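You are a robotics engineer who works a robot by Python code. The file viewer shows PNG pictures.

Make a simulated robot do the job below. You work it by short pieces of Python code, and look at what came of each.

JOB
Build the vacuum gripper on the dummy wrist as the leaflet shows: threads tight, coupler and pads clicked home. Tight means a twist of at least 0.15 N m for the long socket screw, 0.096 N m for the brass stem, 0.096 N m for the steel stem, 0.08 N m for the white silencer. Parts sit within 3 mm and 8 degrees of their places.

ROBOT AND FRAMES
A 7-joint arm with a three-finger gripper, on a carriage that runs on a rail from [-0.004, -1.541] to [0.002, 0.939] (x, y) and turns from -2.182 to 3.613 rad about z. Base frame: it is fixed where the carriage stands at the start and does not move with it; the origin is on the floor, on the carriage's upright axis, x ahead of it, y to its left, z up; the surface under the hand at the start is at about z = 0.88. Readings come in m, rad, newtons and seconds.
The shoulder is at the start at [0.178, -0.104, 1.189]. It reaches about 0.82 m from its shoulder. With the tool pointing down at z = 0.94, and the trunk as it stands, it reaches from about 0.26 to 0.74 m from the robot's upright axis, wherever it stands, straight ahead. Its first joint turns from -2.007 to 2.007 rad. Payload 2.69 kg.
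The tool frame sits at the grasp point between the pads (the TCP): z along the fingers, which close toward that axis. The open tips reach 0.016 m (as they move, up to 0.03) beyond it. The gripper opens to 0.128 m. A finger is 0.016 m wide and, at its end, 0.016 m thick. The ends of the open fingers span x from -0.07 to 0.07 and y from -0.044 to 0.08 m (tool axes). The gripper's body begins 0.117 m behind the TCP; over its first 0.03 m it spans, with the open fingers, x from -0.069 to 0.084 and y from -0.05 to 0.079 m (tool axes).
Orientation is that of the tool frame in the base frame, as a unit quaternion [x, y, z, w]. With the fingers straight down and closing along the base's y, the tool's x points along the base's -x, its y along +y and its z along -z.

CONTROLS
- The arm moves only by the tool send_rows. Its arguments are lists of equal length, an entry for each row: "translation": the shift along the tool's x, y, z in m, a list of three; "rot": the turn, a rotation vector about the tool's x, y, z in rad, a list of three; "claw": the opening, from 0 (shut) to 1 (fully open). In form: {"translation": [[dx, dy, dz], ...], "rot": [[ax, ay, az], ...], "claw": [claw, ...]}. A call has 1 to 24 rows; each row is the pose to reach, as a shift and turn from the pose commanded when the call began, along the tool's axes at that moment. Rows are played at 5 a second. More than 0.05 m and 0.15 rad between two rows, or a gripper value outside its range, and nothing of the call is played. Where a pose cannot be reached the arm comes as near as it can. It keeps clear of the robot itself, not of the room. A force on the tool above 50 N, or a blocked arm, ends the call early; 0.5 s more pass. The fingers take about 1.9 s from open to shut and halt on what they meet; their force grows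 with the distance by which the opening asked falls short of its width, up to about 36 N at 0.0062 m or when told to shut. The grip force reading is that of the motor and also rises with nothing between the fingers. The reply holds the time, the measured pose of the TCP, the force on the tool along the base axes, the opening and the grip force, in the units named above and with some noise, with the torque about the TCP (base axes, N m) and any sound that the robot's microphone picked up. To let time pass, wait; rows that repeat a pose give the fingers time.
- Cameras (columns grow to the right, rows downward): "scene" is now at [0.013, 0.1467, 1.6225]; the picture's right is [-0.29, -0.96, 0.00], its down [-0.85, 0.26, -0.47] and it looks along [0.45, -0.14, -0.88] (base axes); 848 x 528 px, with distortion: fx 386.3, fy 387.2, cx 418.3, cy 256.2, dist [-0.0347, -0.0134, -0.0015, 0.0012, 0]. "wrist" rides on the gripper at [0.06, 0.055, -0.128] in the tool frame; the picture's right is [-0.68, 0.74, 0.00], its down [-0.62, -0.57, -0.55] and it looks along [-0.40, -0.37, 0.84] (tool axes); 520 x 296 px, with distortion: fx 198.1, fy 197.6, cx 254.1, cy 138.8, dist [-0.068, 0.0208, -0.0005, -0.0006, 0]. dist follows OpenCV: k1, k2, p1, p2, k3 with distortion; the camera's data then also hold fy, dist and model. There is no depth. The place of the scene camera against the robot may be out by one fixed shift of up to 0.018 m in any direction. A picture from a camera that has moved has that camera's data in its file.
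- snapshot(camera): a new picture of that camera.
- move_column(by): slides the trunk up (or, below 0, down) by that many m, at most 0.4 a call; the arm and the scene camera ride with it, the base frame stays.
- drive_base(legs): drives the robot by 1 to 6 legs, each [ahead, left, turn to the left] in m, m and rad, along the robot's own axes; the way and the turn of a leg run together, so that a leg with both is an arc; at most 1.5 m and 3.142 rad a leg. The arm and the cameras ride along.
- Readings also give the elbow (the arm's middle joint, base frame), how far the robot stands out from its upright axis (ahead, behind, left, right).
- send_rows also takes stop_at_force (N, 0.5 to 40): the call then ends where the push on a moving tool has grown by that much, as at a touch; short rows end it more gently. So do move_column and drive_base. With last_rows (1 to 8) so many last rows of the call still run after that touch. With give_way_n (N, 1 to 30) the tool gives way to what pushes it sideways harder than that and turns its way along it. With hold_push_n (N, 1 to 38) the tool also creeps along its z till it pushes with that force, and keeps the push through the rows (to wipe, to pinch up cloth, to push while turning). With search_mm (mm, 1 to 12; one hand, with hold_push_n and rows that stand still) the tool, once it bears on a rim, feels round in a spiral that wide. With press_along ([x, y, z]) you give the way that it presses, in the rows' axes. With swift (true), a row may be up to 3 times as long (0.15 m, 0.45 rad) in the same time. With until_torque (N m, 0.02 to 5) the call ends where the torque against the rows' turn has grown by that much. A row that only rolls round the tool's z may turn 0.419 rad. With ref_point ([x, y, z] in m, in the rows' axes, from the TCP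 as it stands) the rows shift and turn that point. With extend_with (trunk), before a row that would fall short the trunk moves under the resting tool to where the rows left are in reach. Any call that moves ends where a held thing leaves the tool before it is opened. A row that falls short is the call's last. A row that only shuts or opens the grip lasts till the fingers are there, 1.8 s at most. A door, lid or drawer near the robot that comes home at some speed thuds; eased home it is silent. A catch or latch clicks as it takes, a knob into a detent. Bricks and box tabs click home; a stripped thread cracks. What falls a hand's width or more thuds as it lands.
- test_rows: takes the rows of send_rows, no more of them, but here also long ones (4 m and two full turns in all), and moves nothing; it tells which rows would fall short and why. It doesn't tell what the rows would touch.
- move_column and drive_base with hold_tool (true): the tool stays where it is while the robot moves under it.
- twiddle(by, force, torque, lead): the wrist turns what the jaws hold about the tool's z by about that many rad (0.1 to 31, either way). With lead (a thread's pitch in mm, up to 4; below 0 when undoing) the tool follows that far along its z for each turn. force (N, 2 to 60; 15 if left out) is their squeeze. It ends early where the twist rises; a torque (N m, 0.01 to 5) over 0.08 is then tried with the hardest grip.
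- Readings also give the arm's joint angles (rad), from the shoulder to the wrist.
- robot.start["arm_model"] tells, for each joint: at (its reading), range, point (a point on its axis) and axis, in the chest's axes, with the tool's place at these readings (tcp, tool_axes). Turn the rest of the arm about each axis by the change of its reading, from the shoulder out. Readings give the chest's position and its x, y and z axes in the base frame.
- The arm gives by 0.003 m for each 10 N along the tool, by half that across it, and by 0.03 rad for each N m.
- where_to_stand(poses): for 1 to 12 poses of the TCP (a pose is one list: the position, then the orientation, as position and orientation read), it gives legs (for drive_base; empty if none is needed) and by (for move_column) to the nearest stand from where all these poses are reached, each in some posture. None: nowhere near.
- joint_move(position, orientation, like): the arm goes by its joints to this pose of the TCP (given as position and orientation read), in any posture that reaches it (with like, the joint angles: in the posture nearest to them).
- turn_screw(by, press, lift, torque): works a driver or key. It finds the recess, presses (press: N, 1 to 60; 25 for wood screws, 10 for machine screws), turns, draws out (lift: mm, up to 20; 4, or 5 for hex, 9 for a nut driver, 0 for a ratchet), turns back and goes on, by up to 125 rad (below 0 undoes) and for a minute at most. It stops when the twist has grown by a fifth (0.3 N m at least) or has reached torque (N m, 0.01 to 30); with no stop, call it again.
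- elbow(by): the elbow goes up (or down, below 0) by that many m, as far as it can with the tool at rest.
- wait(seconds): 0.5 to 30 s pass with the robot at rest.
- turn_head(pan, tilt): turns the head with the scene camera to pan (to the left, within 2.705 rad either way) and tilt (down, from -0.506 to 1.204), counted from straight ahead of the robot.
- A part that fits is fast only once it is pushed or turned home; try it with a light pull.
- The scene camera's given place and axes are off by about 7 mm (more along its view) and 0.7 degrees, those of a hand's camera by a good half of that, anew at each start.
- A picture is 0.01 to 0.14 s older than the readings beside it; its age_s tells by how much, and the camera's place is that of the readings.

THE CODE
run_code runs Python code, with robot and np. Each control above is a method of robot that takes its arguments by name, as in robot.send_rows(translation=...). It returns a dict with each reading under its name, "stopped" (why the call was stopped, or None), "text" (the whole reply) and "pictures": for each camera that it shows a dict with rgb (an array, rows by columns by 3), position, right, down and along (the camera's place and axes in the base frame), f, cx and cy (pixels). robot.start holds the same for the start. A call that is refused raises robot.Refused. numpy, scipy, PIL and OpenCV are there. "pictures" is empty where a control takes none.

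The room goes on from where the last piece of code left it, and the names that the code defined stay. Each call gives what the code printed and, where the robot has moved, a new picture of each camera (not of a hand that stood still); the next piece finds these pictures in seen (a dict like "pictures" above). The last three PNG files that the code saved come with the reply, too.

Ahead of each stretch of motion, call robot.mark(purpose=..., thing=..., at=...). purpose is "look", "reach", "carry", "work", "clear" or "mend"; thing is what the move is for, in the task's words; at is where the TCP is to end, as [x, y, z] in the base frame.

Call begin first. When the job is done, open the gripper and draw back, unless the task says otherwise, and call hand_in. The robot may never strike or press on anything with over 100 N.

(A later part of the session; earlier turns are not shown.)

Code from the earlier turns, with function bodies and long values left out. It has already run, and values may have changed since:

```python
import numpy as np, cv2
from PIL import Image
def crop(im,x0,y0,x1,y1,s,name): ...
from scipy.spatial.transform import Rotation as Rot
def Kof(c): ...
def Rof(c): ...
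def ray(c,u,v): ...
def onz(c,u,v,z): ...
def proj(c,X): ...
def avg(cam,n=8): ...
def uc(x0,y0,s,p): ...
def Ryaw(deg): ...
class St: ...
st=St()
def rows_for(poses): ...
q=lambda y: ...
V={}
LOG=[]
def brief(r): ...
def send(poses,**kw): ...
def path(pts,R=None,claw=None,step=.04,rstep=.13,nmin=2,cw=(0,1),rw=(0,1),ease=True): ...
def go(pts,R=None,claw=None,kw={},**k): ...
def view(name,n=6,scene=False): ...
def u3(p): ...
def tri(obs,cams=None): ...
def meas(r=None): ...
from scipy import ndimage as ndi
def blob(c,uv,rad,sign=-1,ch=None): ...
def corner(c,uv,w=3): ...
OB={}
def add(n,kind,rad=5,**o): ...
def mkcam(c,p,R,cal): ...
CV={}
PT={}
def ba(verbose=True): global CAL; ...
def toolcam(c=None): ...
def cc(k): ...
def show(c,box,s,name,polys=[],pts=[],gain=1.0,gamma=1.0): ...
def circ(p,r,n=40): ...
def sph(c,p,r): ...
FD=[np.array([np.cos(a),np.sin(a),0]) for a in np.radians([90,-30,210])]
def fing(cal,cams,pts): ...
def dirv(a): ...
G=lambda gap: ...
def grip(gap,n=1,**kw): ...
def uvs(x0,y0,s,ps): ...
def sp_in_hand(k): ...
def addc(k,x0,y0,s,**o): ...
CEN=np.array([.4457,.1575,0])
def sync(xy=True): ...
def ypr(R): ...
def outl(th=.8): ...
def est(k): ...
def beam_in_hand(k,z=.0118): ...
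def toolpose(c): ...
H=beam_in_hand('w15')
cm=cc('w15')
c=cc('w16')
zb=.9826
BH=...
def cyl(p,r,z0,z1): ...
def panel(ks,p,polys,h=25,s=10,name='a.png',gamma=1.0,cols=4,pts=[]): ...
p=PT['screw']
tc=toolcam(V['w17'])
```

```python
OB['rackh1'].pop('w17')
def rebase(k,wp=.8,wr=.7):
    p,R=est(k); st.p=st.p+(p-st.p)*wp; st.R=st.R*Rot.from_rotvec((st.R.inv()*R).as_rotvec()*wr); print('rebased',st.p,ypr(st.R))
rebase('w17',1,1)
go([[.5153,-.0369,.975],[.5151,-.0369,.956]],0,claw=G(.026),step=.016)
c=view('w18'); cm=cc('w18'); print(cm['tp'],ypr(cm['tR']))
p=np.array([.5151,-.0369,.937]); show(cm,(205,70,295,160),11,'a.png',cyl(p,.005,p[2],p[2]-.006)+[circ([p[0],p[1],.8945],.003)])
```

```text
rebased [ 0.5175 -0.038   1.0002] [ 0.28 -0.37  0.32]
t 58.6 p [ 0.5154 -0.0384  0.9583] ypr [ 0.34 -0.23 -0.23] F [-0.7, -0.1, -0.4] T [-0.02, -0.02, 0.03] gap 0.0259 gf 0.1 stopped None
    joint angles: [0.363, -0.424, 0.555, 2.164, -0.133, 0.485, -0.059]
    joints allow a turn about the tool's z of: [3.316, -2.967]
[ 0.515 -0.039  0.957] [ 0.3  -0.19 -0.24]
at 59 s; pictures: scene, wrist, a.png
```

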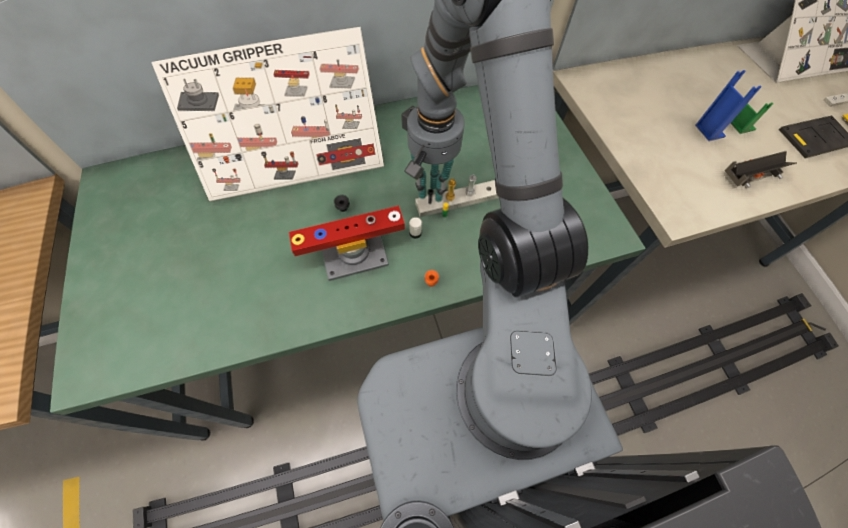

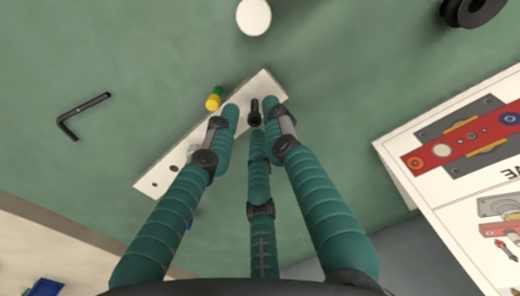

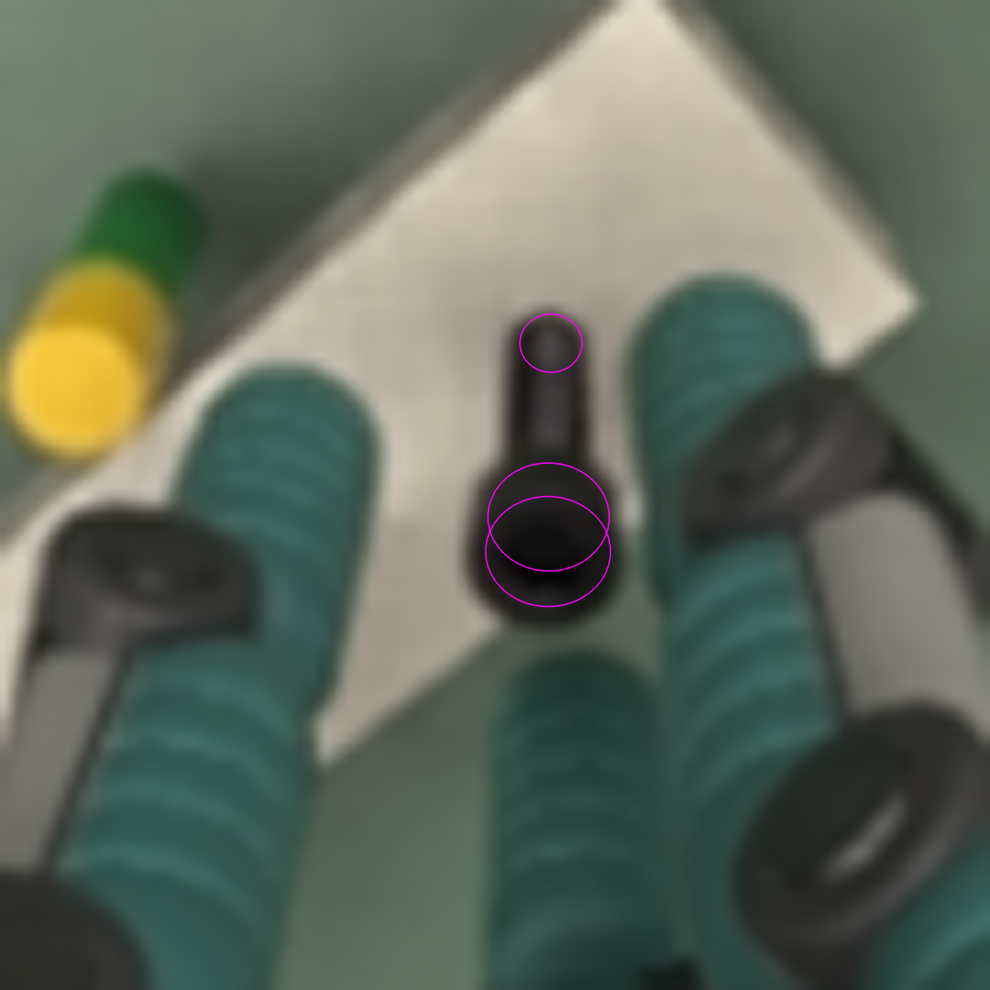

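```python
rebase('w18',.9,.7)
send([(np.array([.5151,-.0369,.956]),Ryaw(0),G(.020))]*2)
grip(0.0)
c=view('w19'); cm=cc('w19'); print(cm['tp'],ypr(cm['tR']))
tc=toolcam(c)
show(tc,(205,70,295,160),11,'a.png',cyl([0,0],.0055,.019,.025)+[circ([0,0,.0615],.003)]+[circ(d*(st.r['finger_gap']/2+.0078)+[0,0,.027],.0076) for d in FD],gamma=.7)
```

```text
rebased [ 0.5152 -0.0385  0.9575] [ 0.22 -0.15 -0.17]
t 59.2 p [ 0.5162 -0.0356  0.9549] ypr [-0.11 -0.23 -0.23] F [0.2, 0.0, 0.4] T [-0.03, -0.02, -0.01] gap 0.02 gf 0.1 stopped None
    joint angles: [0.36, -0.422, 0.56, 2.164, -0.131, 0.482, -0.047]
    joints allow a turn about the tool's z of: [3.316, -2.967]
t 59.9 p [ 0.5162 -0.0356  0.9548] ypr [-0.11 -0.23 -0.23] F [0.3, 0.6, 0.4] T [0.03, 0.01, 0.0] gap 0.0124 gf 31.4 stopped None
    mean force: [0.26, 0.0, -0.06]
    joint angles: [0.36, -0.422, 0.56, 2.162, -0.131, 0.482, -0.047]
    joints allow a turn about the tool's z of: [3.316, -2.967]
[ 0.5161 -0.0363  0.9552] [-0.2  -0.16 -0.19]
at 60 s; pictures: scene, wrist, a.png
```

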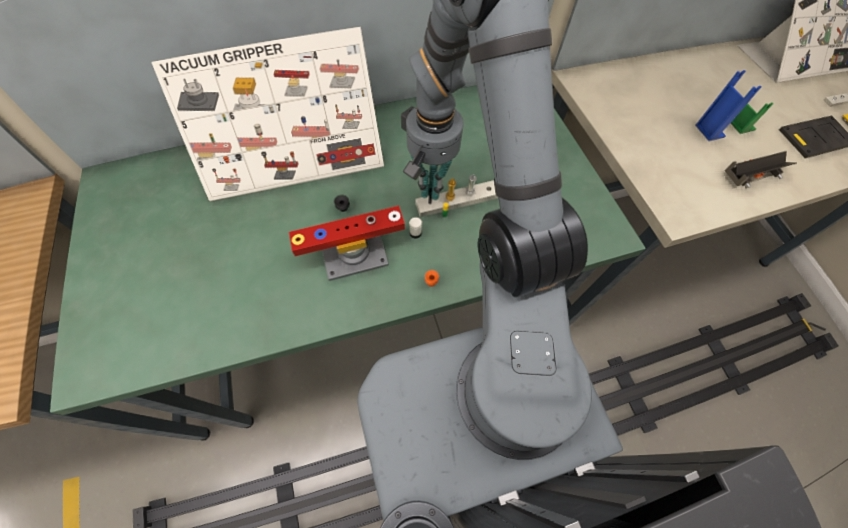

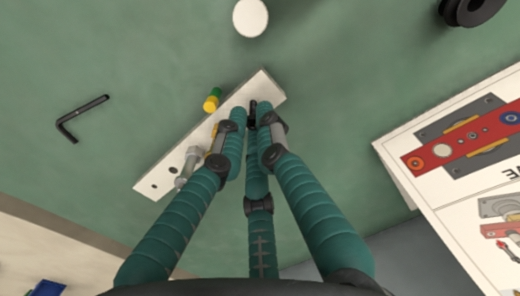

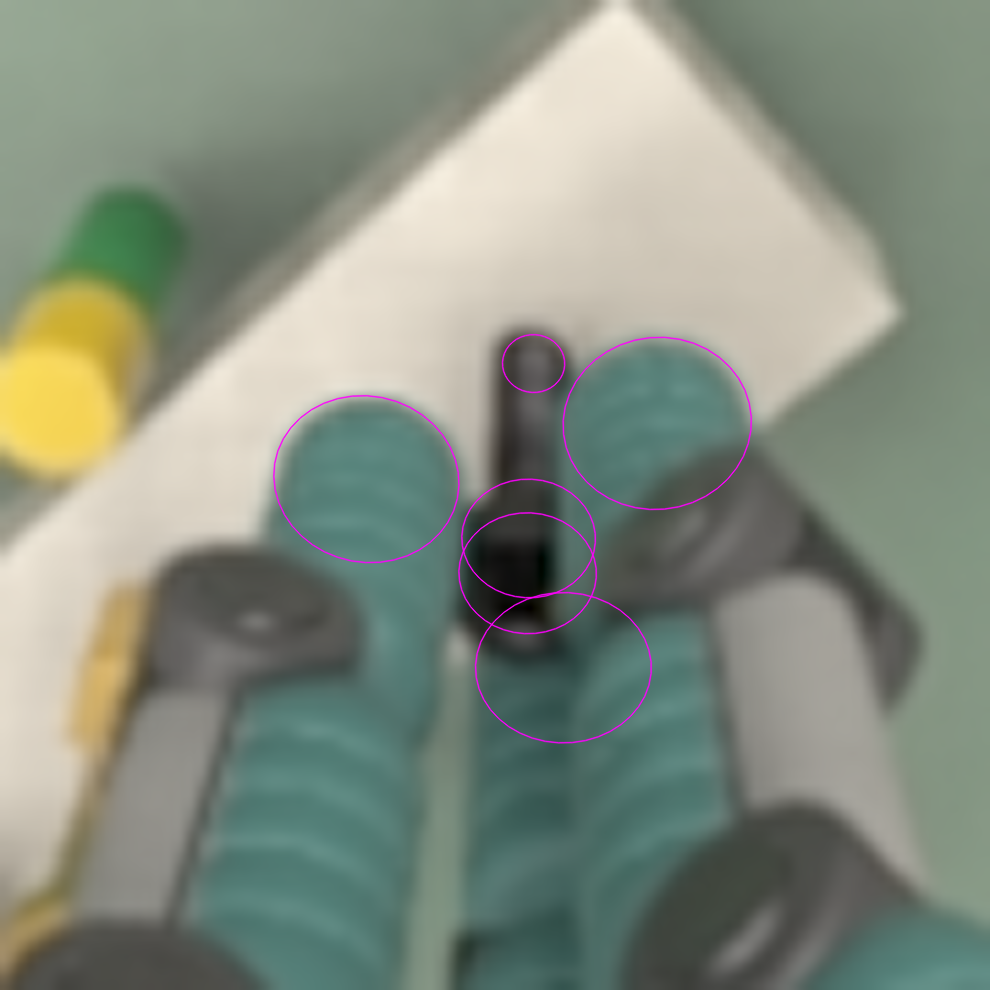

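```python
robot.mark(purpose='carry',thing='long socket screw',at=[.4456,.1577,1.016])
p0=st.p.copy()
go([p0+[0,0,.012],p0+[0,0,.028],[.511,-.025,1.04],[.48,.07,1.085],[.450,.145,1.08],[.4456,.1577,1.068]],step=.03)
c=view('w20',scene=True); cm=cc('w20'); print(cm['tp'],ypr(cm['tR']))
ax=lambda cm,z,x=0,y=0: cm['tp']+cm['tR'].apply([x,y,z])
show(cm,(205,60,295,150),11,'a.png',[circ(ax(cm,.076),.0035),circ([.4456,.1577,.9826],.0042)],gamma=.7)
crop(c['rgb'],0,0,520,296,3,'b.png')
```

```text
t 63.2 p [0.4464 0.1594 1.0674] ypr [-0.34  0.11 -0.11] F [-0.1, -0.2, -0.6] T [-0.05, 0.01, 0.01] gap 0.0124 gf 35.6 stopped None
    joint angles: [-0.047, -0.536, 0.18, 2.171, -0.243, 0.922, 0.344]
    joints allow a turn about the tool's z of: [2.967, -3.491]
[0.4462 0.1587 1.0669] [-0.33  0.11 -0.09]
at 63 s; pictures: scene, wrist, a.png, b.png
```

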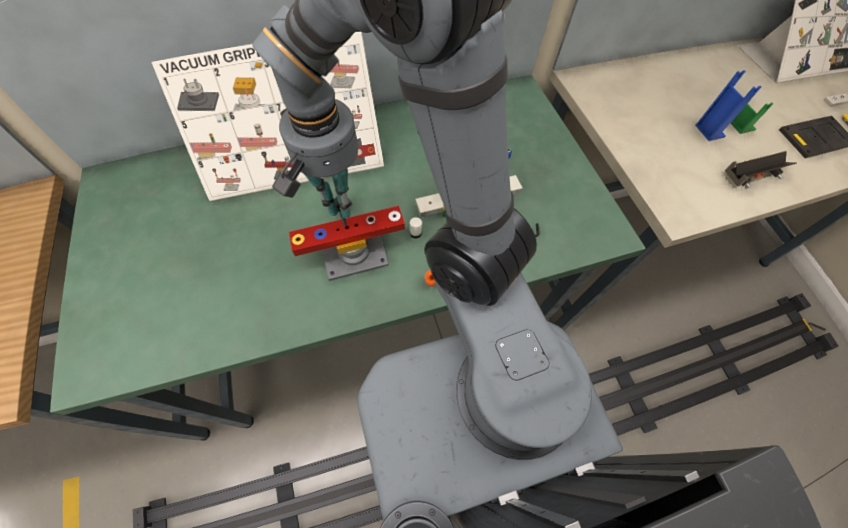

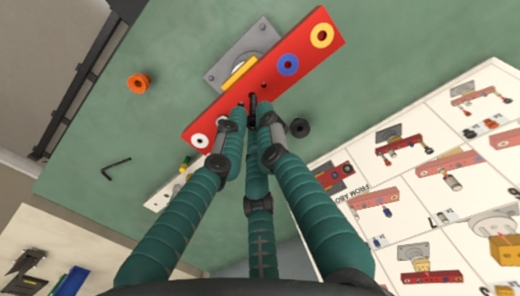

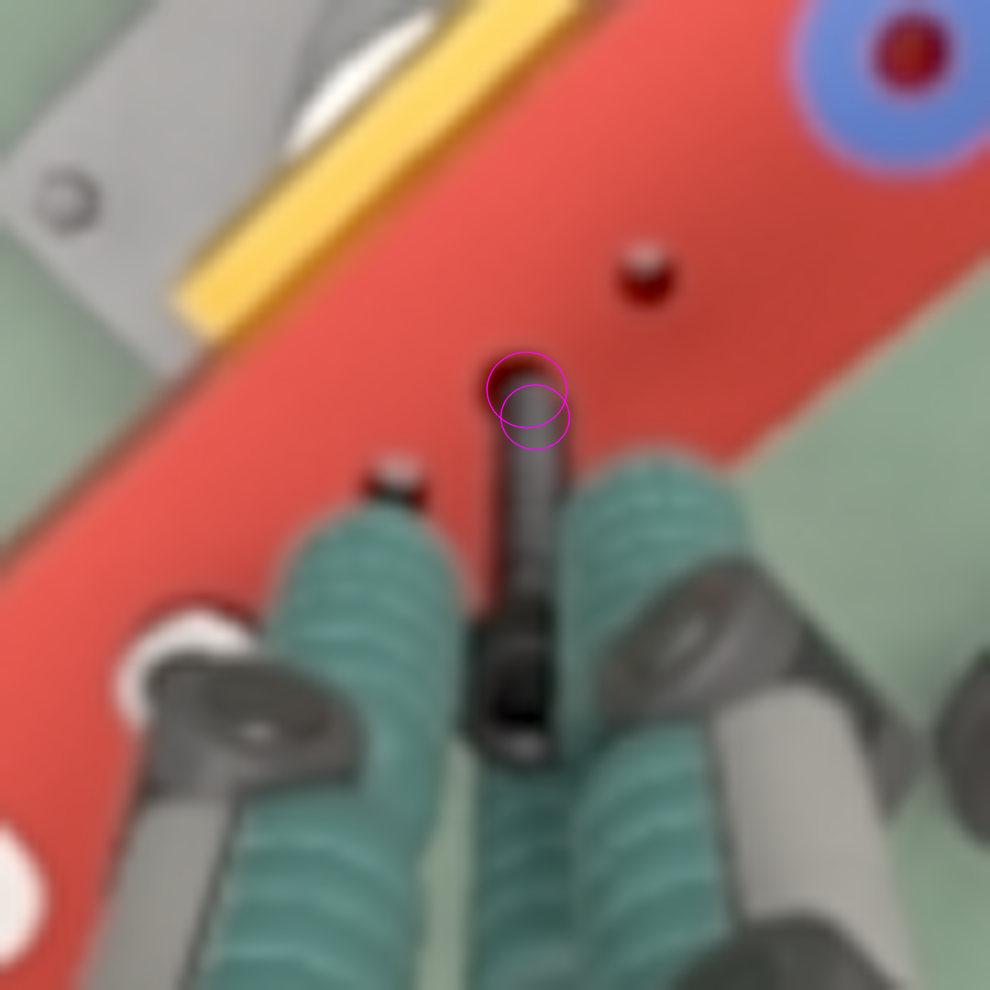

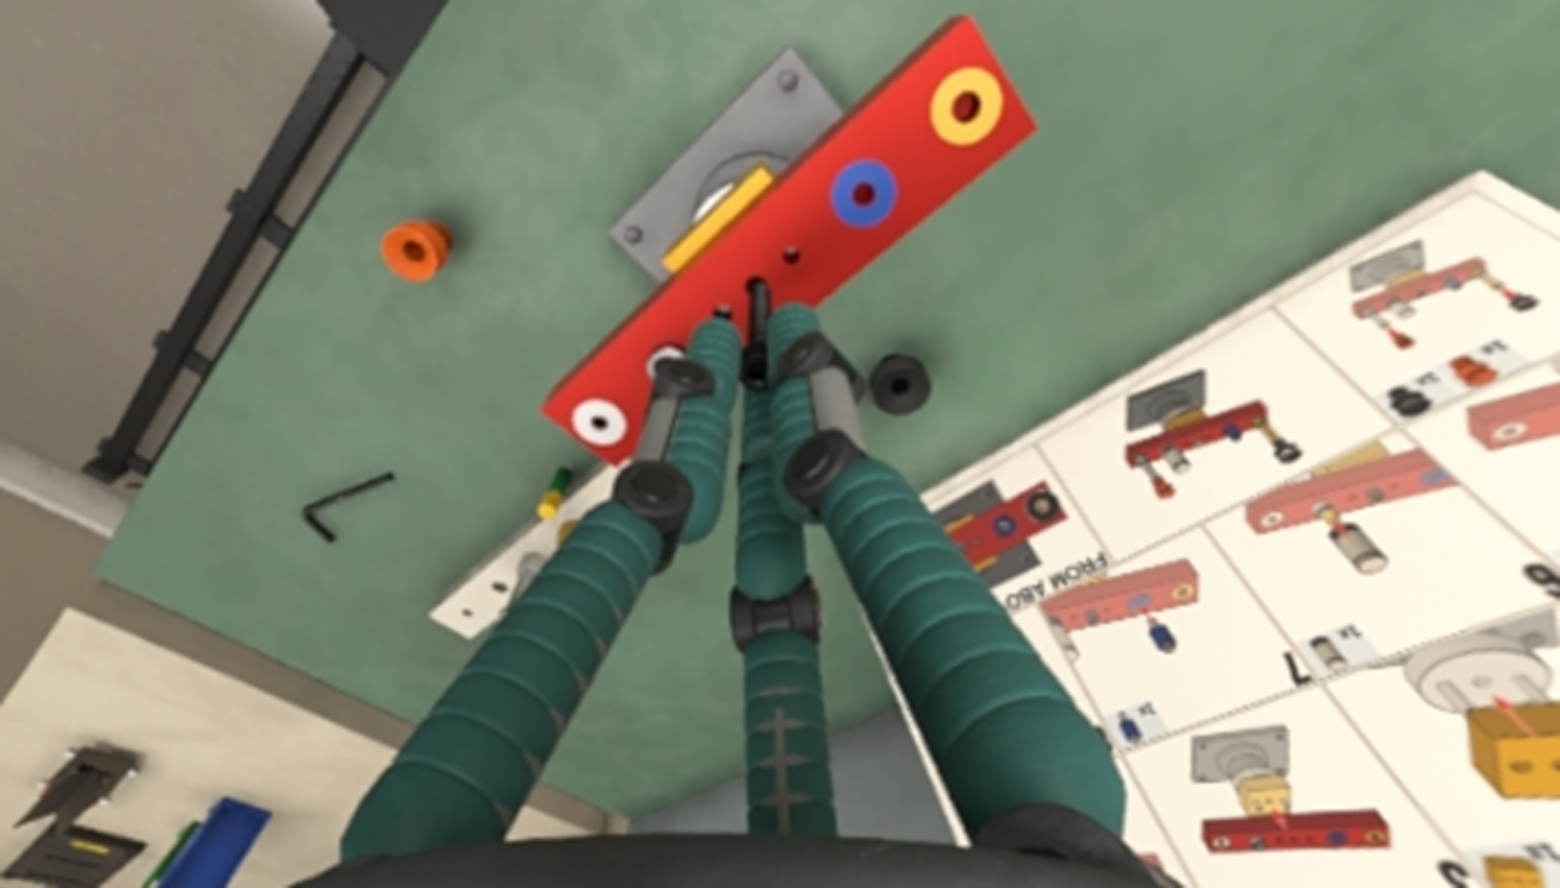

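```python
def ring(k,n,X,r=.0135):
    # centre of a coloured ring, measured on the rectified top of the beam
    c=cc(k); t=np.arange(-90,91)*.0002; gx,gy=np.meshgrid(t,t)
    P_=np.c_[gx.ravel()+X[0],gy.ravel()+X[1],np.full(gx.size,X[2])]; uv=proj(c,P_).reshape(*gx.shape,2)
    ch={'m_yel':[0,1,0],'m_blue':[0,.5,.5],'m_white':[0,.5,.5]}[n]
    g=ndi.map_coordinates(c['f32']@np.array(ch,float),[uv[...,1],uv[...,0]],order=3,mode='nearest'); rr=np.hypot(gx,gy)
    fg=np.median(g[(rr>.008)&(rr<.0105)]); bg=np.median(g[(rr>.016)&(rr<.018)])
    m=ndi.binary_fill_holes((g>(fg+bg)/2)&(rr<.018)); Xc=np.array([gx[m].mean()+X[0],gy[m].mean()+X[1],X[2]])
    h=m&(g<(fg+bg)/2); print(k,n,Xc,'ring dia',(2*np.sqrt(m.sum()/np.pi)*.2).round(1),'hole dia',(2*np.sqrt(h.sum()/np.pi)*.2).round(1))
    OB.setdefault(n,{})[k]=tuple(proj(c,Xc)[0])
ring('w16','m_blue',[.446,.2097,.9826]); ring('w20','m_blue',[.446,.2097,.9826]); ring('w20','m_yel',[.446,.2527,.9826])
add('m_white','d',6,w16=(797,441),w20=(599,422))
addc('w20',0,0,3,bolt_fl=(788,80),bolt_fr=(633.5,235),cart=(547,513),rk1=(428,614),keyend=(393,476),keyend2=(333,541),pl_fr=(608,235))
add('rackh1','d',4,w20=(500,587)); add('rackh2','d',4,w20=(467,612))
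ba(False); outl(); cm=cc('w20'); print(cm['tp'],ypr(cm['tR']),PT['m_blue'],PT['m_white'])
yel=onz(cm,*OB['m_yel']['w20'],.9826); wh=onz(cm,*OB['m_white']['w20'],.9826); bl=onz(cm,*OB['m_blue']['w20'],.9826); print(yel,wh,bl,(yel+wh)/2, 'tip',ax(cm,.078))
show(cm,(235,80,275,120),24,'a.png',[circ(ax(cm,.077),.0035),circ((yel+wh)/2,.0042)],gamma=.5)
```

```text
w16 m_blue [0.4465 0.2098 0.9826] ring dia 23.9 hole dia 9.0
w20 m_blue [0.445  0.209  0.9826] ring dia 23.9 hole dia 8.1
w20 m_yel [0.4454 0.253  0.9826] ring dia 24.1 hole dia 9.7
cal [ 0.0012  0.0026 -0.0072  0.0069  0.002  -0.0082] sd [0.0002 0.0002 0.0003 0.001  0.0011 0.0009] cost 114.32680493366414 265
pl_br w16 [-0.02 -0.86]
rk3 w2 [-0.12  0.97]
[0.4466 0.1593 1.0665] [-0.31  0.07 -0.02] [0.446  0.2097 0.9802] [0.4455 0.062  0.9811]
[0.4457 0.2536 0.9826] [0.4452 0.0627 0.9826] [0.4454 0.2097 0.9826] [0.4454 0.1582 0.9826] tip [0.4465 0.1593 0.9885]
at 63 s; pictures: a.png
```

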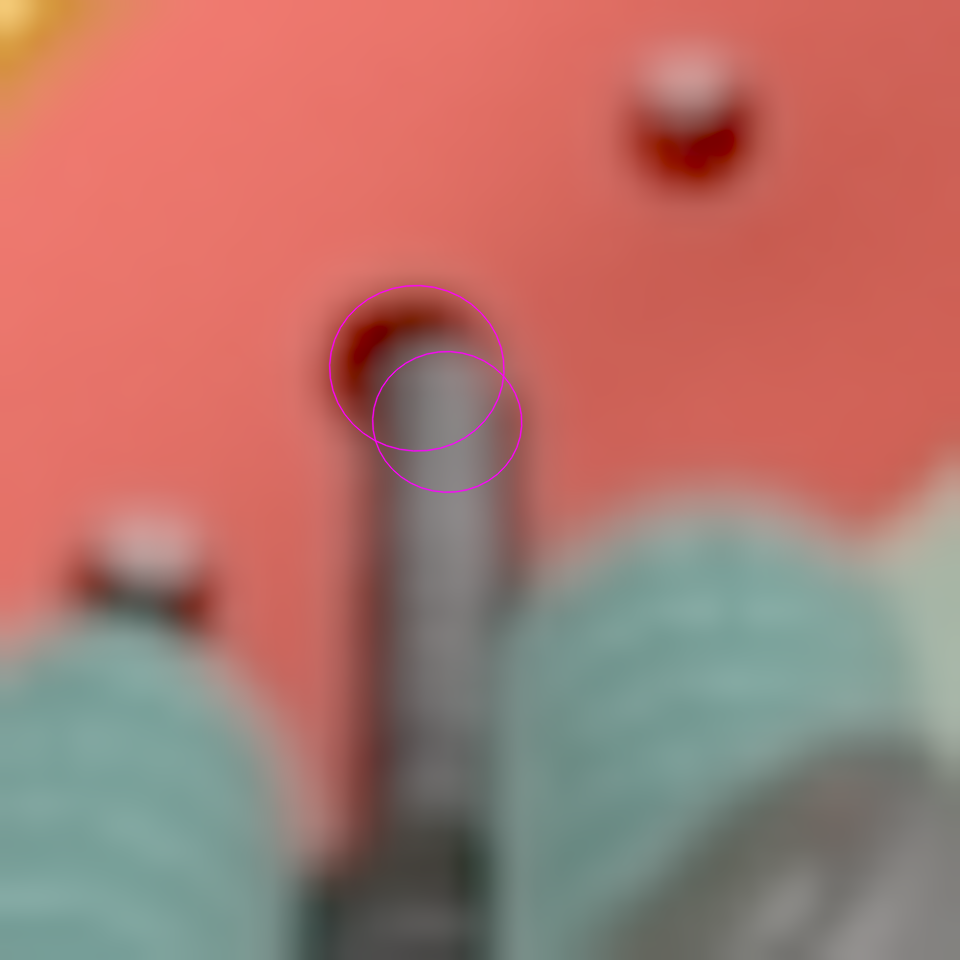

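```python
def down(dxy,zs,f=5):
    xy=st.p[:2]+np.array(dxy[:2])
    r=send([(np.r_[xy,z],st.R,st.claw) for z in zs],stop_at_force=f)
    if r['stopped']: st.p[2]=r['position'][2]
    return r
st.p[2]=1.067
r=down([-.0006,-.0011],[1.065,1.063,1.061,1.059,1.057,1.053,1.048,1.043,1.038,1.033,1.028,1.024,1.021,1.019,1.017,1.015,1.013,1.011,1.009])
c=view('w21'); cm=cc('w21'); print(cm['tp'],ypr(cm['tR']))
show(cm,(205,60,295,150),11,'a.png',[circ([.4456,.1577,.9826],.0042)],gamma=.7)
```

```text
t 67.5 p [0.4444 0.1591 1.0125] ypr [-0.11  0.69 -0.  ] F [3.1, 1.4, 0.4] T [-0.03, 0.19, 0.01] gap 0.0124 gf 35.3 stopped stopped in row 19: the force on the tool changed by as much as was asked; the commanded pose now lies on the row's line, as far along as the tool got
    joint angles: [-0.042, -0.539, 0.316, 2.264, -0.161, 0.663, 0.405]
    joints allow a turn about the tool's z of: [2.793, -3.491]
    stopped in row 19: the force on the tool changed by as much as was asked; the commanded pose now lies on the row's line, as far along as the tool got
[0.4454 0.1586 1.0124] [-0.16  0.69  0.06]
at 67 s; pictures: scene, wrist, a.png
```

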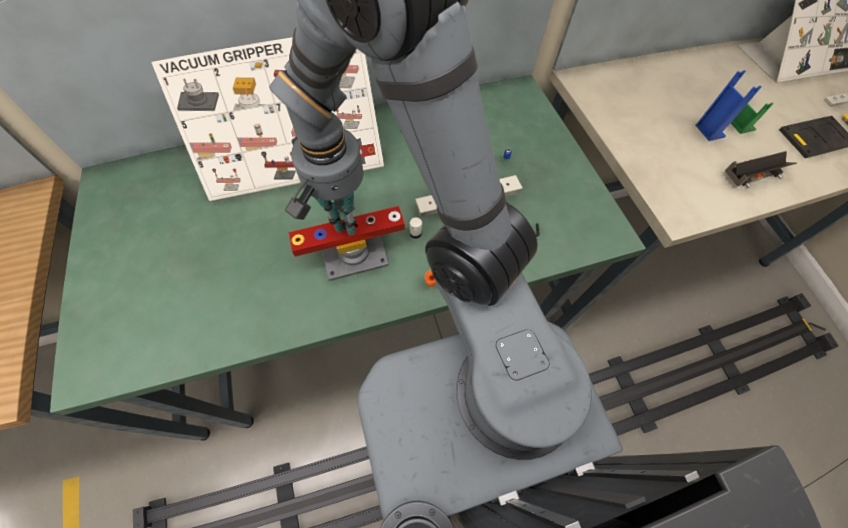

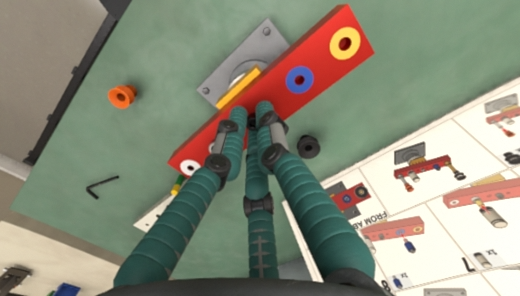

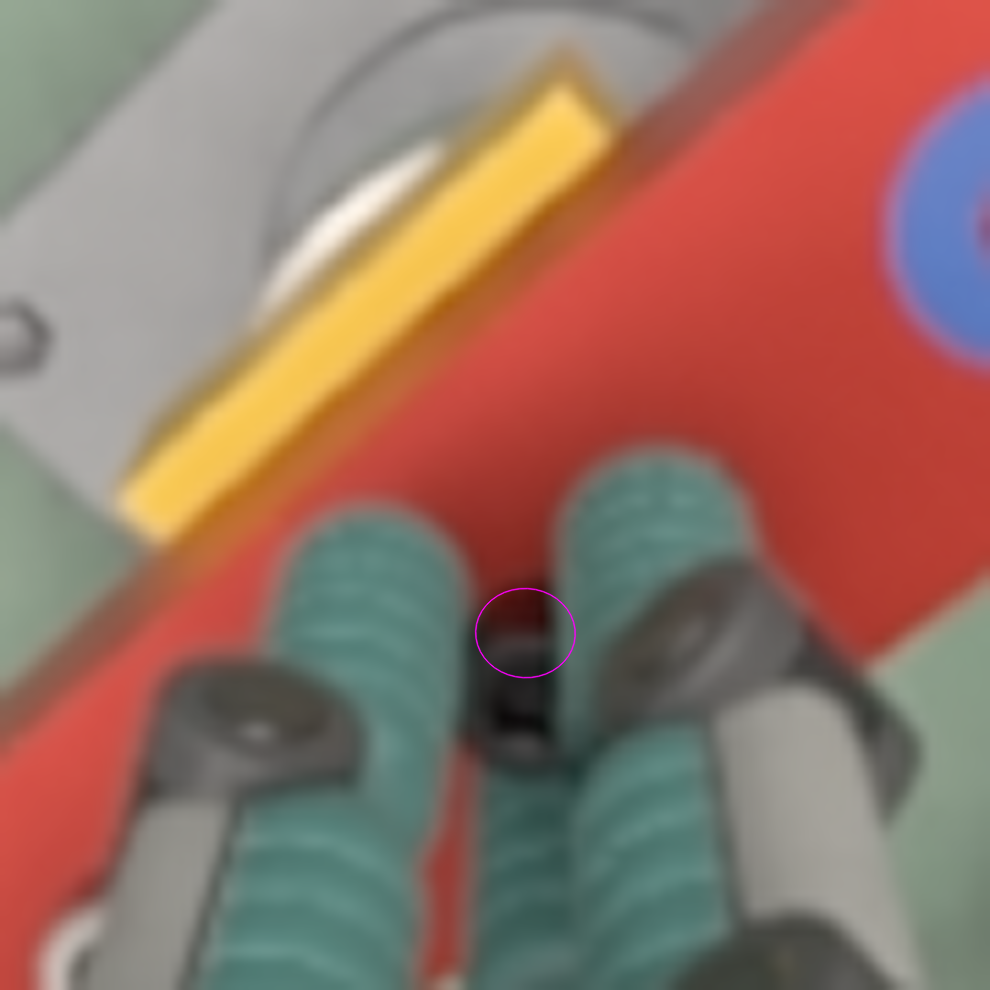

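```python
robot.mark(purpose='work',thing='long socket screw',at=[.4456,.1577,1.009])
def tw(**k):
    r=robot.twiddle(**k); LOG.append(r); st.r=r; brief(r); st.p=np.array(r['position']); st.R=Rot.from_quat(r['orientation']); st.claw=G(r['finger_gap']); return r
r=tw(by=14,force=15,torque=.22,lead=1.0)
c=view('w22',scene=True); cm=cc('w22'); print(cm['tp'],ypr(cm['tR']))
show(cm,(205,60,295,150),11,'a.png',cyl(CEN,.0062,.9826,.9906),gamma=.6)
```

```text
t 97.6 p [0.4457 0.1584 1.0138] ypr [-83.03  -0.46  -0.51] F [0.1, 0.5, 0.9] T [0.01, 0.01, 0.0] gap 0.0195 gf 0.0 stopped None
    mean force: [0.5, -0.17, -0.16]
    joint angles: [-0.389, -0.007, 0.279, 2.321, -0.176, 0.641, 1.691]
    fingers rolled: 13.998
    strokes: 6
[0.4454 0.1582 1.0134] [-83.05  -0.48  -0.49]
at 98 s; pictures: scene, wrist, a.png
```

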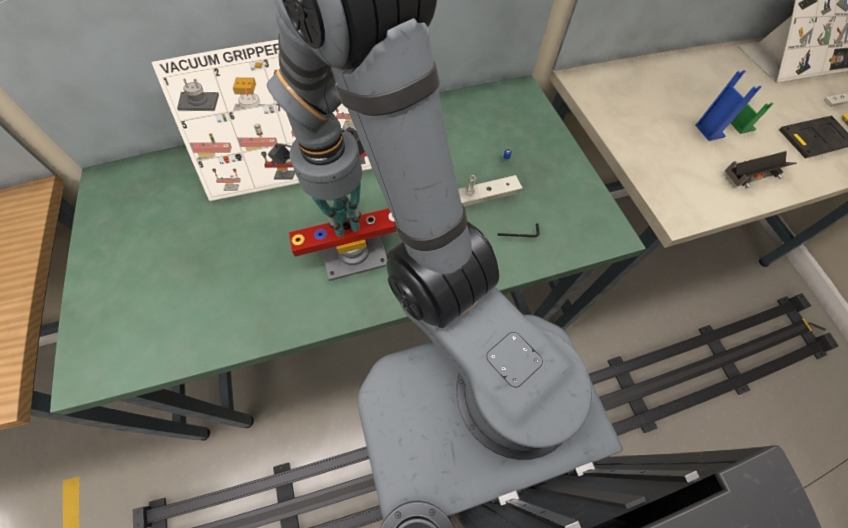

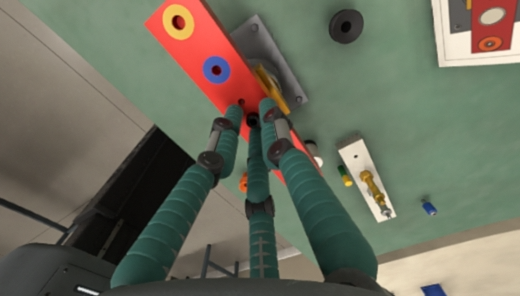

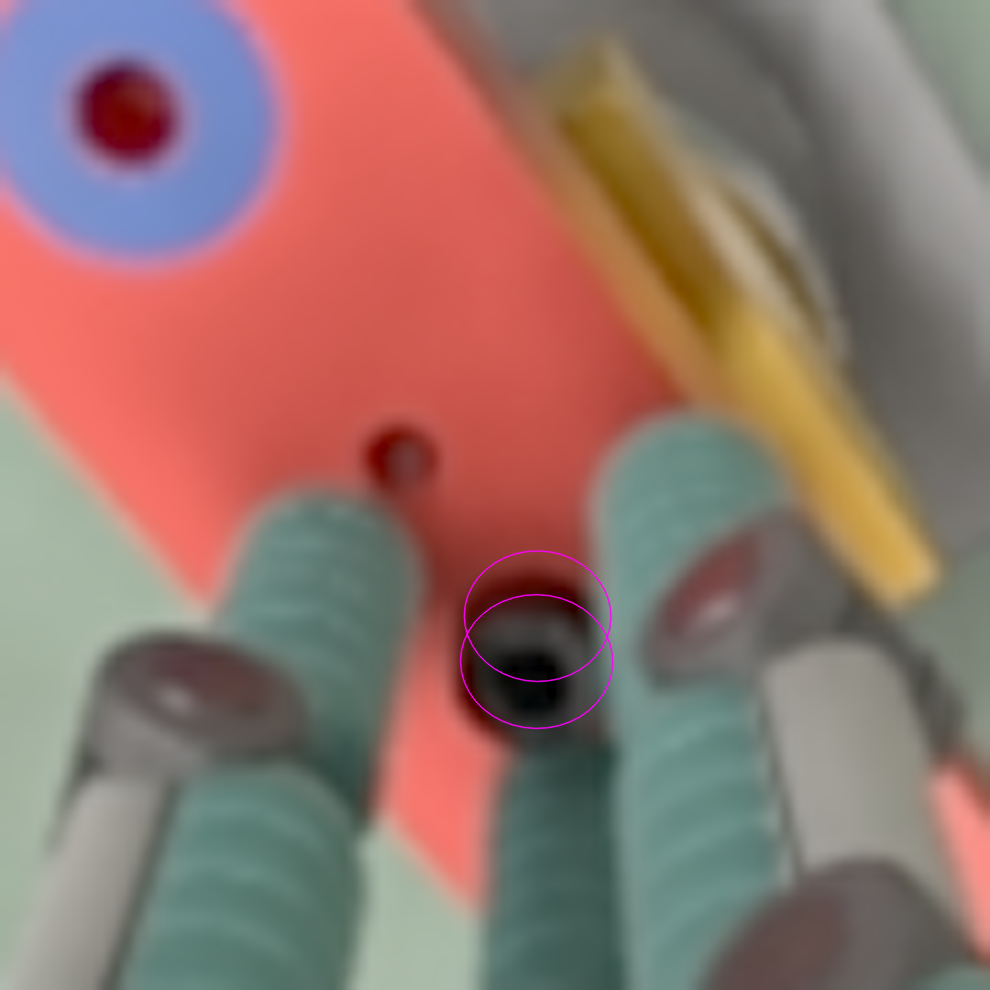

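```python
r=tw(by=16,force=15,torque=.22,lead=1.0)
c=view('w23'); cm=cc('w23'); print(cm['tp'],ypr(cm['tR']))
show(cm,(205,60,295,150),11,'a.png',cyl(CEN,.0062,.9826,.9906),gamma=.6)
```

```text
t 134.9 p [0.4458 0.159  1.0118] ypr [-100.55   -0.71   -0.59] F [-0.8, -0.3, -0.3] T [0.03, -0.02, -0.01] gap 0.0195 gf 0.1 stopped None
    mean force: [-0.17, -0.21, -0.93]
    joint angles: [-0.553, 0.253, 0.293, 2.3, -0.182, 0.653, 1.899]
    fingers rolled: 16.005
    strokes: 6
[0.4456 0.1586 1.012 ] [-100.59   -0.75   -0.62]
at 135 s; pictures: scene, wrist, a.png
```

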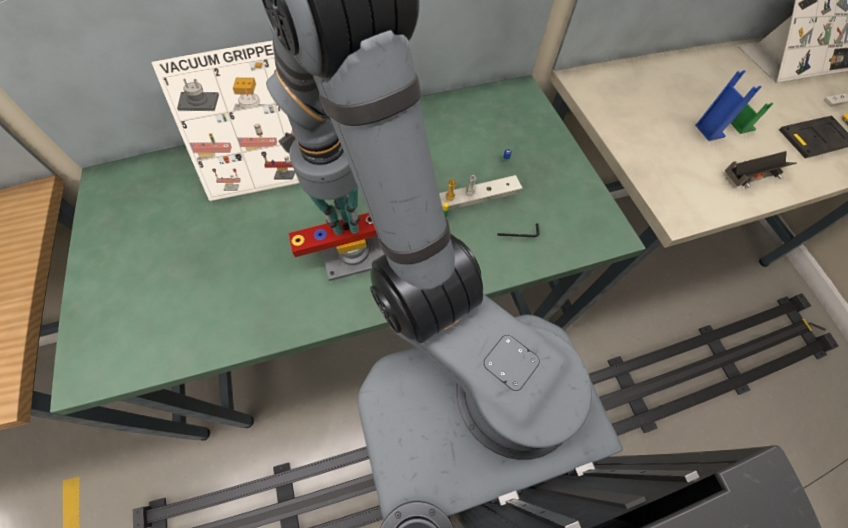

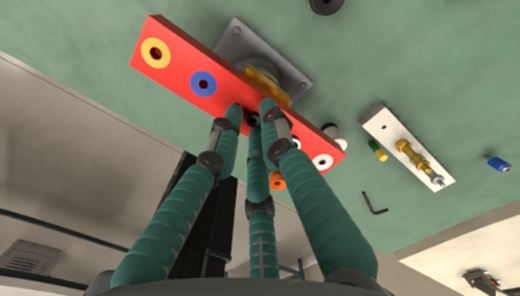

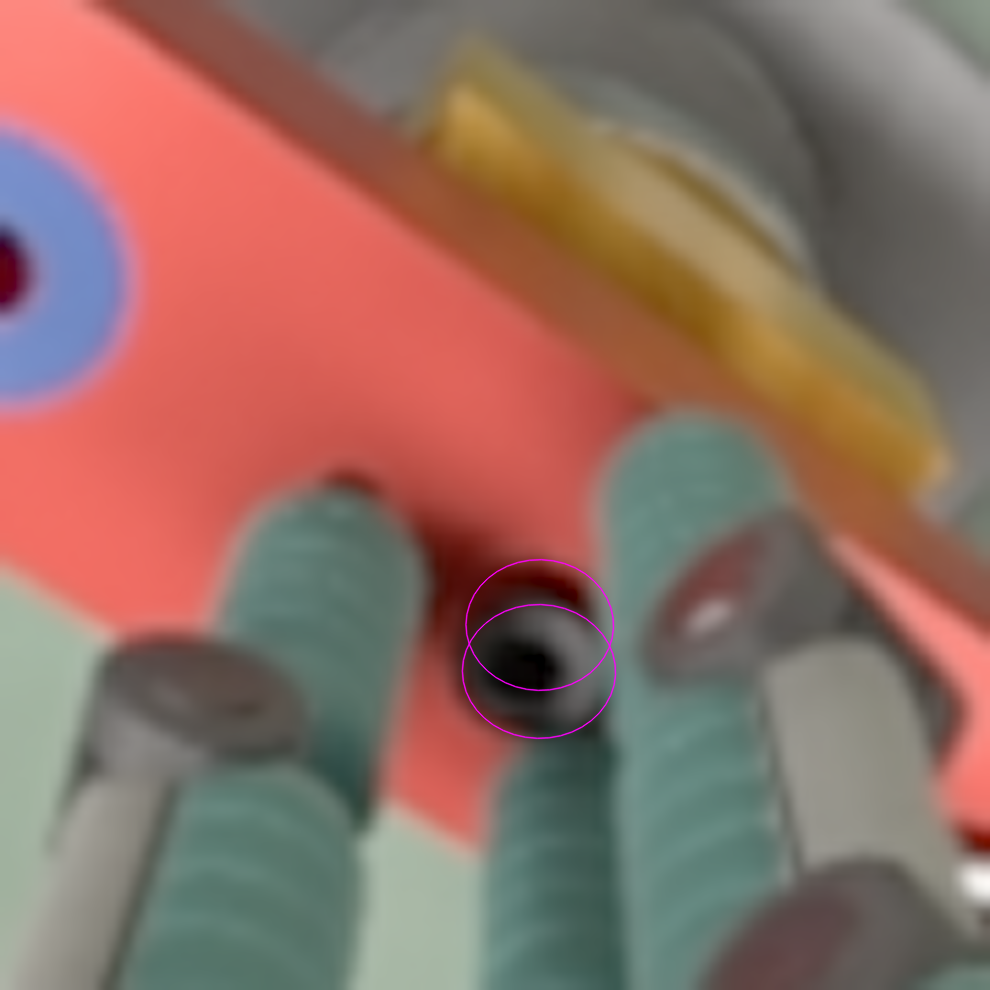

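```python
rebase('w23',1,1)
send([(np.array([.4455,.1581,1.0108]),Ryaw(-100.5),st.claw)])
r=tw(by=10,force=15,torque=.22,lead=1.0)
c=view('w24'); cm=cc('w24'); print(cm['tp'],ypr(cm['tR']))
show(cm,(205,60,295,150),11,'a.png',cyl(CEN,.0062,.9826,.9906),gamma=.6)
```

```text
rebased [0.4457 0.1588 1.0119] [-100.57   -0.73   -0.6 ]
t 135.4 p [0.4456 0.1585 1.0138] ypr [-100.55   -0.32    0.03] F [0.4, 0.5, -0.1] T [0.01, 0.0, 0.01] gap 0.0195 gf 0.1 stopped None
    joint angles: [-0.553, 0.258, 0.283, 2.32, -0.169, 0.628, 1.895]
    joints allow a turn about the tool's z of: [1.222, -5.236]
t 160.0 p [0.4453 0.1593 1.0135] ypr [-34.3   -0.54  -0.19] F [0.2, 0.9, 0.4] T [-0.01, 0.04, -0.01] gap 0.0195 gf 0.1 stopped the twist at the wrist rose to the torque asked for
    mean force: [-0.02, 0.25, -0.04]
    joint angles: [-0.414, 0.026, 0.272, 2.34, -0.175, 0.613, 0.843]
    fingers rolled: 3.386
    strokes: 5
    stopped: the twist at the wrist rose to the torque asked for
[0.4454 0.1589 1.0133] [-34.32  -0.52  -0.15]
at 160 s; pictures: scene, wrist, a.png
```

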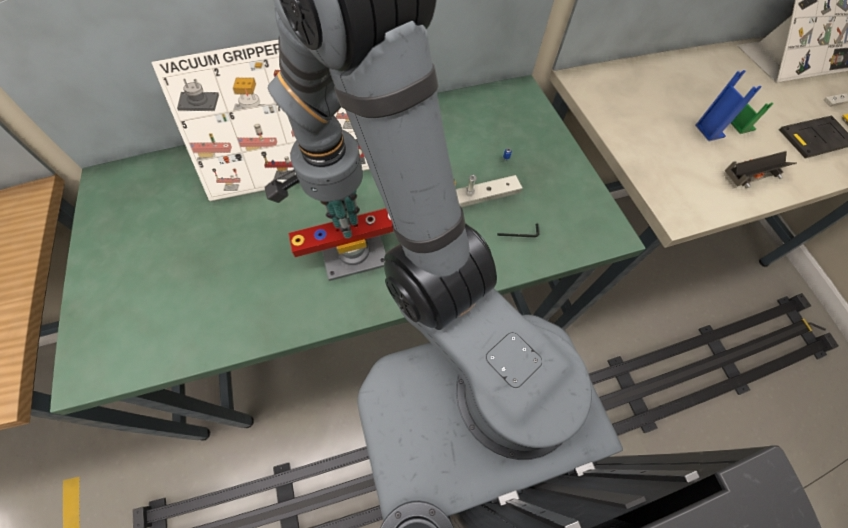

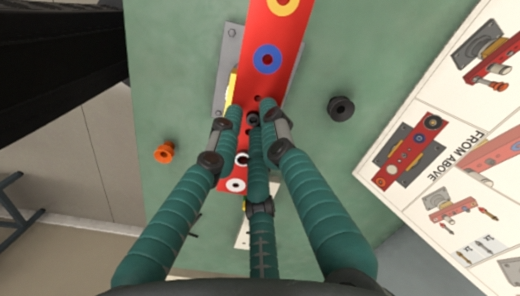

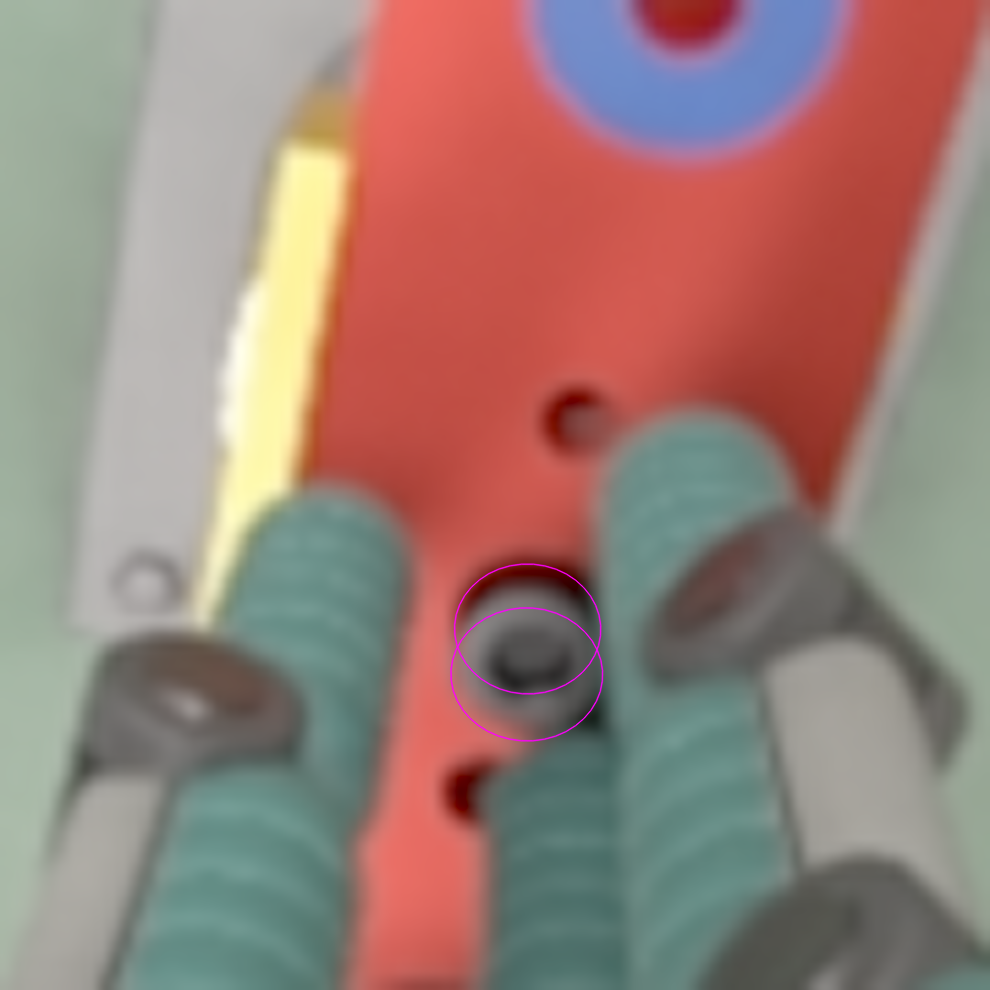

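```python
for k in ['w21','w22','w23','w24']:
    ring(k,'m_blue',[.4458,.2097,.982])
    if k!='w24': ring(k,'m_yel',[.446,.2527,.982])
for k in ['w23','w24']:
    c=cc(k); OB['m_white'][k]=blob(c,tuple(proj(c,PT['m_white'])[0]),6)
def autoadd(k,names,rad=4,sign=-1):
    c=cc(k)
    for n in names: OB[n][k]=blob(c,tuple(proj(c,PT[n])[0]),rad,sign)
addc('w24',205,60,11,bolt_fr=(144,583))
ba(False); outl()
print(PT['m_blue'],PT['m_yel'],PT['m_white'])
for k,p in [('w21',(527,702)),('w22',(534,683)),('w23',(533,668)),('w24',(530,660))]:
    c=cc(k); uv=uc(205,60,11,p); d=ray(c,*uv); cen=(PT['m_yel']+PT['m_white'])/2
    t=((cen-c['position'])[:2]@d[:2])/(d[:2]@d[:2]); print(k,c['tp'],c['position']+t*d, V[k]['r']['chest position'])
print(tri({'w23':uc(205,60,11,(533,668)),'w24':uc(205,60,11,(530,660))},CV))
for r in LOG[-3:]: print(r['text'],'\n')
```

```text
w21 m_blue [0.4461 0.2106 0.982 ] ring dia 23.6 hole dia 8.4
w21 m_yel [0.4462 0.2541 0.982 ] ring dia 23.8 hole dia 9.8
w22 m_blue [0.4447 0.2097 0.982 ] ring dia 23.8 hole dia 8.8
w22 m_yel [0.4448 0.2524 0.982 ] ring dia 23.2 hole dia 10.3
w23 m_blue [0.4441 0.2104 0.982 ] ring dia 23.8 hole dia 8.5
w23 m_yel [0.4435 0.2534 0.982 ] ring dia 23.4 hole dia 10.2
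w24 m_blue [0.4449 0.2105 0.982 ] ring dia 23.7 hole dia 8.5
cal [ 0.0012  0.0026 -0.0074  0.0065  0.002  -0.008 ] sd [0.0002 0.0002 0.0003 0.001  0.0011 0.0009] cost 143.62947231522082 284
pl_br w16 [ 0.05 -0.83]
rk3 w2 [-0.12  0.98]
m_blue w16 [-1.14  0.1 ]
[0.4452 0.2102 0.983 ] [0.4451 0.253  0.984 ] [0.4459 0.0622 0.9811]
w21 [0.4452 0.1581 1.0122] [0.4455 0.1576 0.9948] [0.0003, 0.0004, 1.2091]
w22 [0.4455 0.1587 1.0137] [0.4454 0.1577 0.9934] [0.0002, 0.0004, 1.2091]
w23 [0.4463 0.1584 1.0124] [0.4457 0.1574 0.9895] [0.0002, 0.0004, 1.2091]
w24 [0.4455 0.1584 1.0132] [0.446  0.1577 0.989 ] [0.0002, 0.0004, 1.2091]
(array([0.4458, 0.1577, 0.9896]), {'w23': [-0.1, -0.2], 'w24': [-0.1, 0.2]})
time_s: 134.9
position: [0.4458, 0.159, 1.0118]
orientation: [0.769, 0.639, -0.008, 0.0]
force: [-0.8, -0.3, -0.3]
mean force: [-0.17, -0.21, -0.93]
wrist_torque: [0.03, -0.02, -0.01]
finger_gap: 0.0195
grasp_force: 0.1
joint angles: [-0.553, 0.253, 0.293, 2.3, -0.182, 0.653, 1.899]
elbow: [0.3058, 0.115, 1.4743]
trunk travel left (down, up): [-0.826, 0.164]
robot x, y, heading: [0.0009, 0.0001, -0.001]
stands out: [0.537, 0.219, 1.15, 1.751]
chest position: [0.0002, 0.0004, 1.2091]
chest axes: [[1.0, 0.0, 0.0], [0.0, 1.0, 0.0], [0.0, 0.0, 1.0]]
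head pan, tilt: [-0.293, 1.086]
fingers rolled: 16.005
strokes: 6 

time_s: 135.4
position: [0.4456, 0.1585, 1.0138]
orientation: [0.769, 0.639, -0.002, 0.002]
force: [0.4, 0.5, -0.1]
wrist_torque: [0.01, 0.0, 0.01]
finger_gap: 0.0195
grasp_force: 0.1
joint angles: [-0.553, 0.258, 0.283, 2.32, -0.169, 0.628, 1.895]
elbow: [0.3025, 0.1176, 1.4729]
joints allow a turn about the tool's z of: [1.222, -5.236]
trunk travel left (down, up): [-0.826, 0.164]
robot x, y, heading: [0.0009, 0.0001, -0.001]
stands out: [0.535, 0.219, 1.15, 1.751]
chest position: [-0.0, 0.0003, 1.2091]
chest axes: [[1.0, 0.0, 0.0002], [0.0, 1.0, 0.0001], [-0.0002, -0.0001, 1.0]]
head pan, tilt: [-0.293, 1.086] 

time_s: 160.0
position: [0.4453, 0.1593, 1.0135]
orientation: [0.295, 0.956, -0.003, 0.004]
force: [0.2, 0.9, 0.4]
mean force: [-0.02, 0.25, -0.04]
wrist_torque: [-0.01, 0.04, -0.01]
finger_gap: 0.0195
grasp_force: 0.1
joint angles: [-0.414, 0.026, 0.272, 2.34, -0.175, 0.613, 0.843]
elbow: [0.3052, 0.1046, 1.474]
trunk travel left (down, up): [-0.826, 0.164]
robot x, y, heading: [0.0009, 0.0001, -0.001]
stands out: [0.517, 0.218, 1.15, 1.751]
chest position: [0.0002, 0.0004, 1.2091]
chest axes: [[1.0, 0.0, 0.0], [0.0, 1.0, 0.0], [0.0, 0.0, 1.0]]
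head pan, tilt: [-0.293, 1.086]
fingers rolled: 3.386
strokes: 5
stopped: the twist at the wrist rose to the torque asked for
at 160 s; pictures: none, as the robot has not moved
```

```python
p=PT['cart']; print(p,PT['sil'])
panel(['w3','w5','w8','w9','w18','w23'],p-[0,0,.02],cyl(p,.006,p[2],p[2]-.016)+[circ([p[0],p[1],.878],.005)],h=20,s=12,gamma=.8,cols=3)
p=PT['sil']
panel(['w2','w3','w5','w6','w8','w9'],p-[0,0,.02],cyl(p,.014,p[2],.878),h=25,s=10,gamma=.8,cols=3,name='b.png')
im=show(V['w20'],(370,110,520,260),8,None); Image.fromarray(im).rotate(180-22,resample=Image.BICUBIC).save('c.png')
```

```text
[ 0.4834 -0.0616  0.9197] [0.456  0.0159 0.9228]
at 160 s; pictures: a.png, b.png, c.png
```

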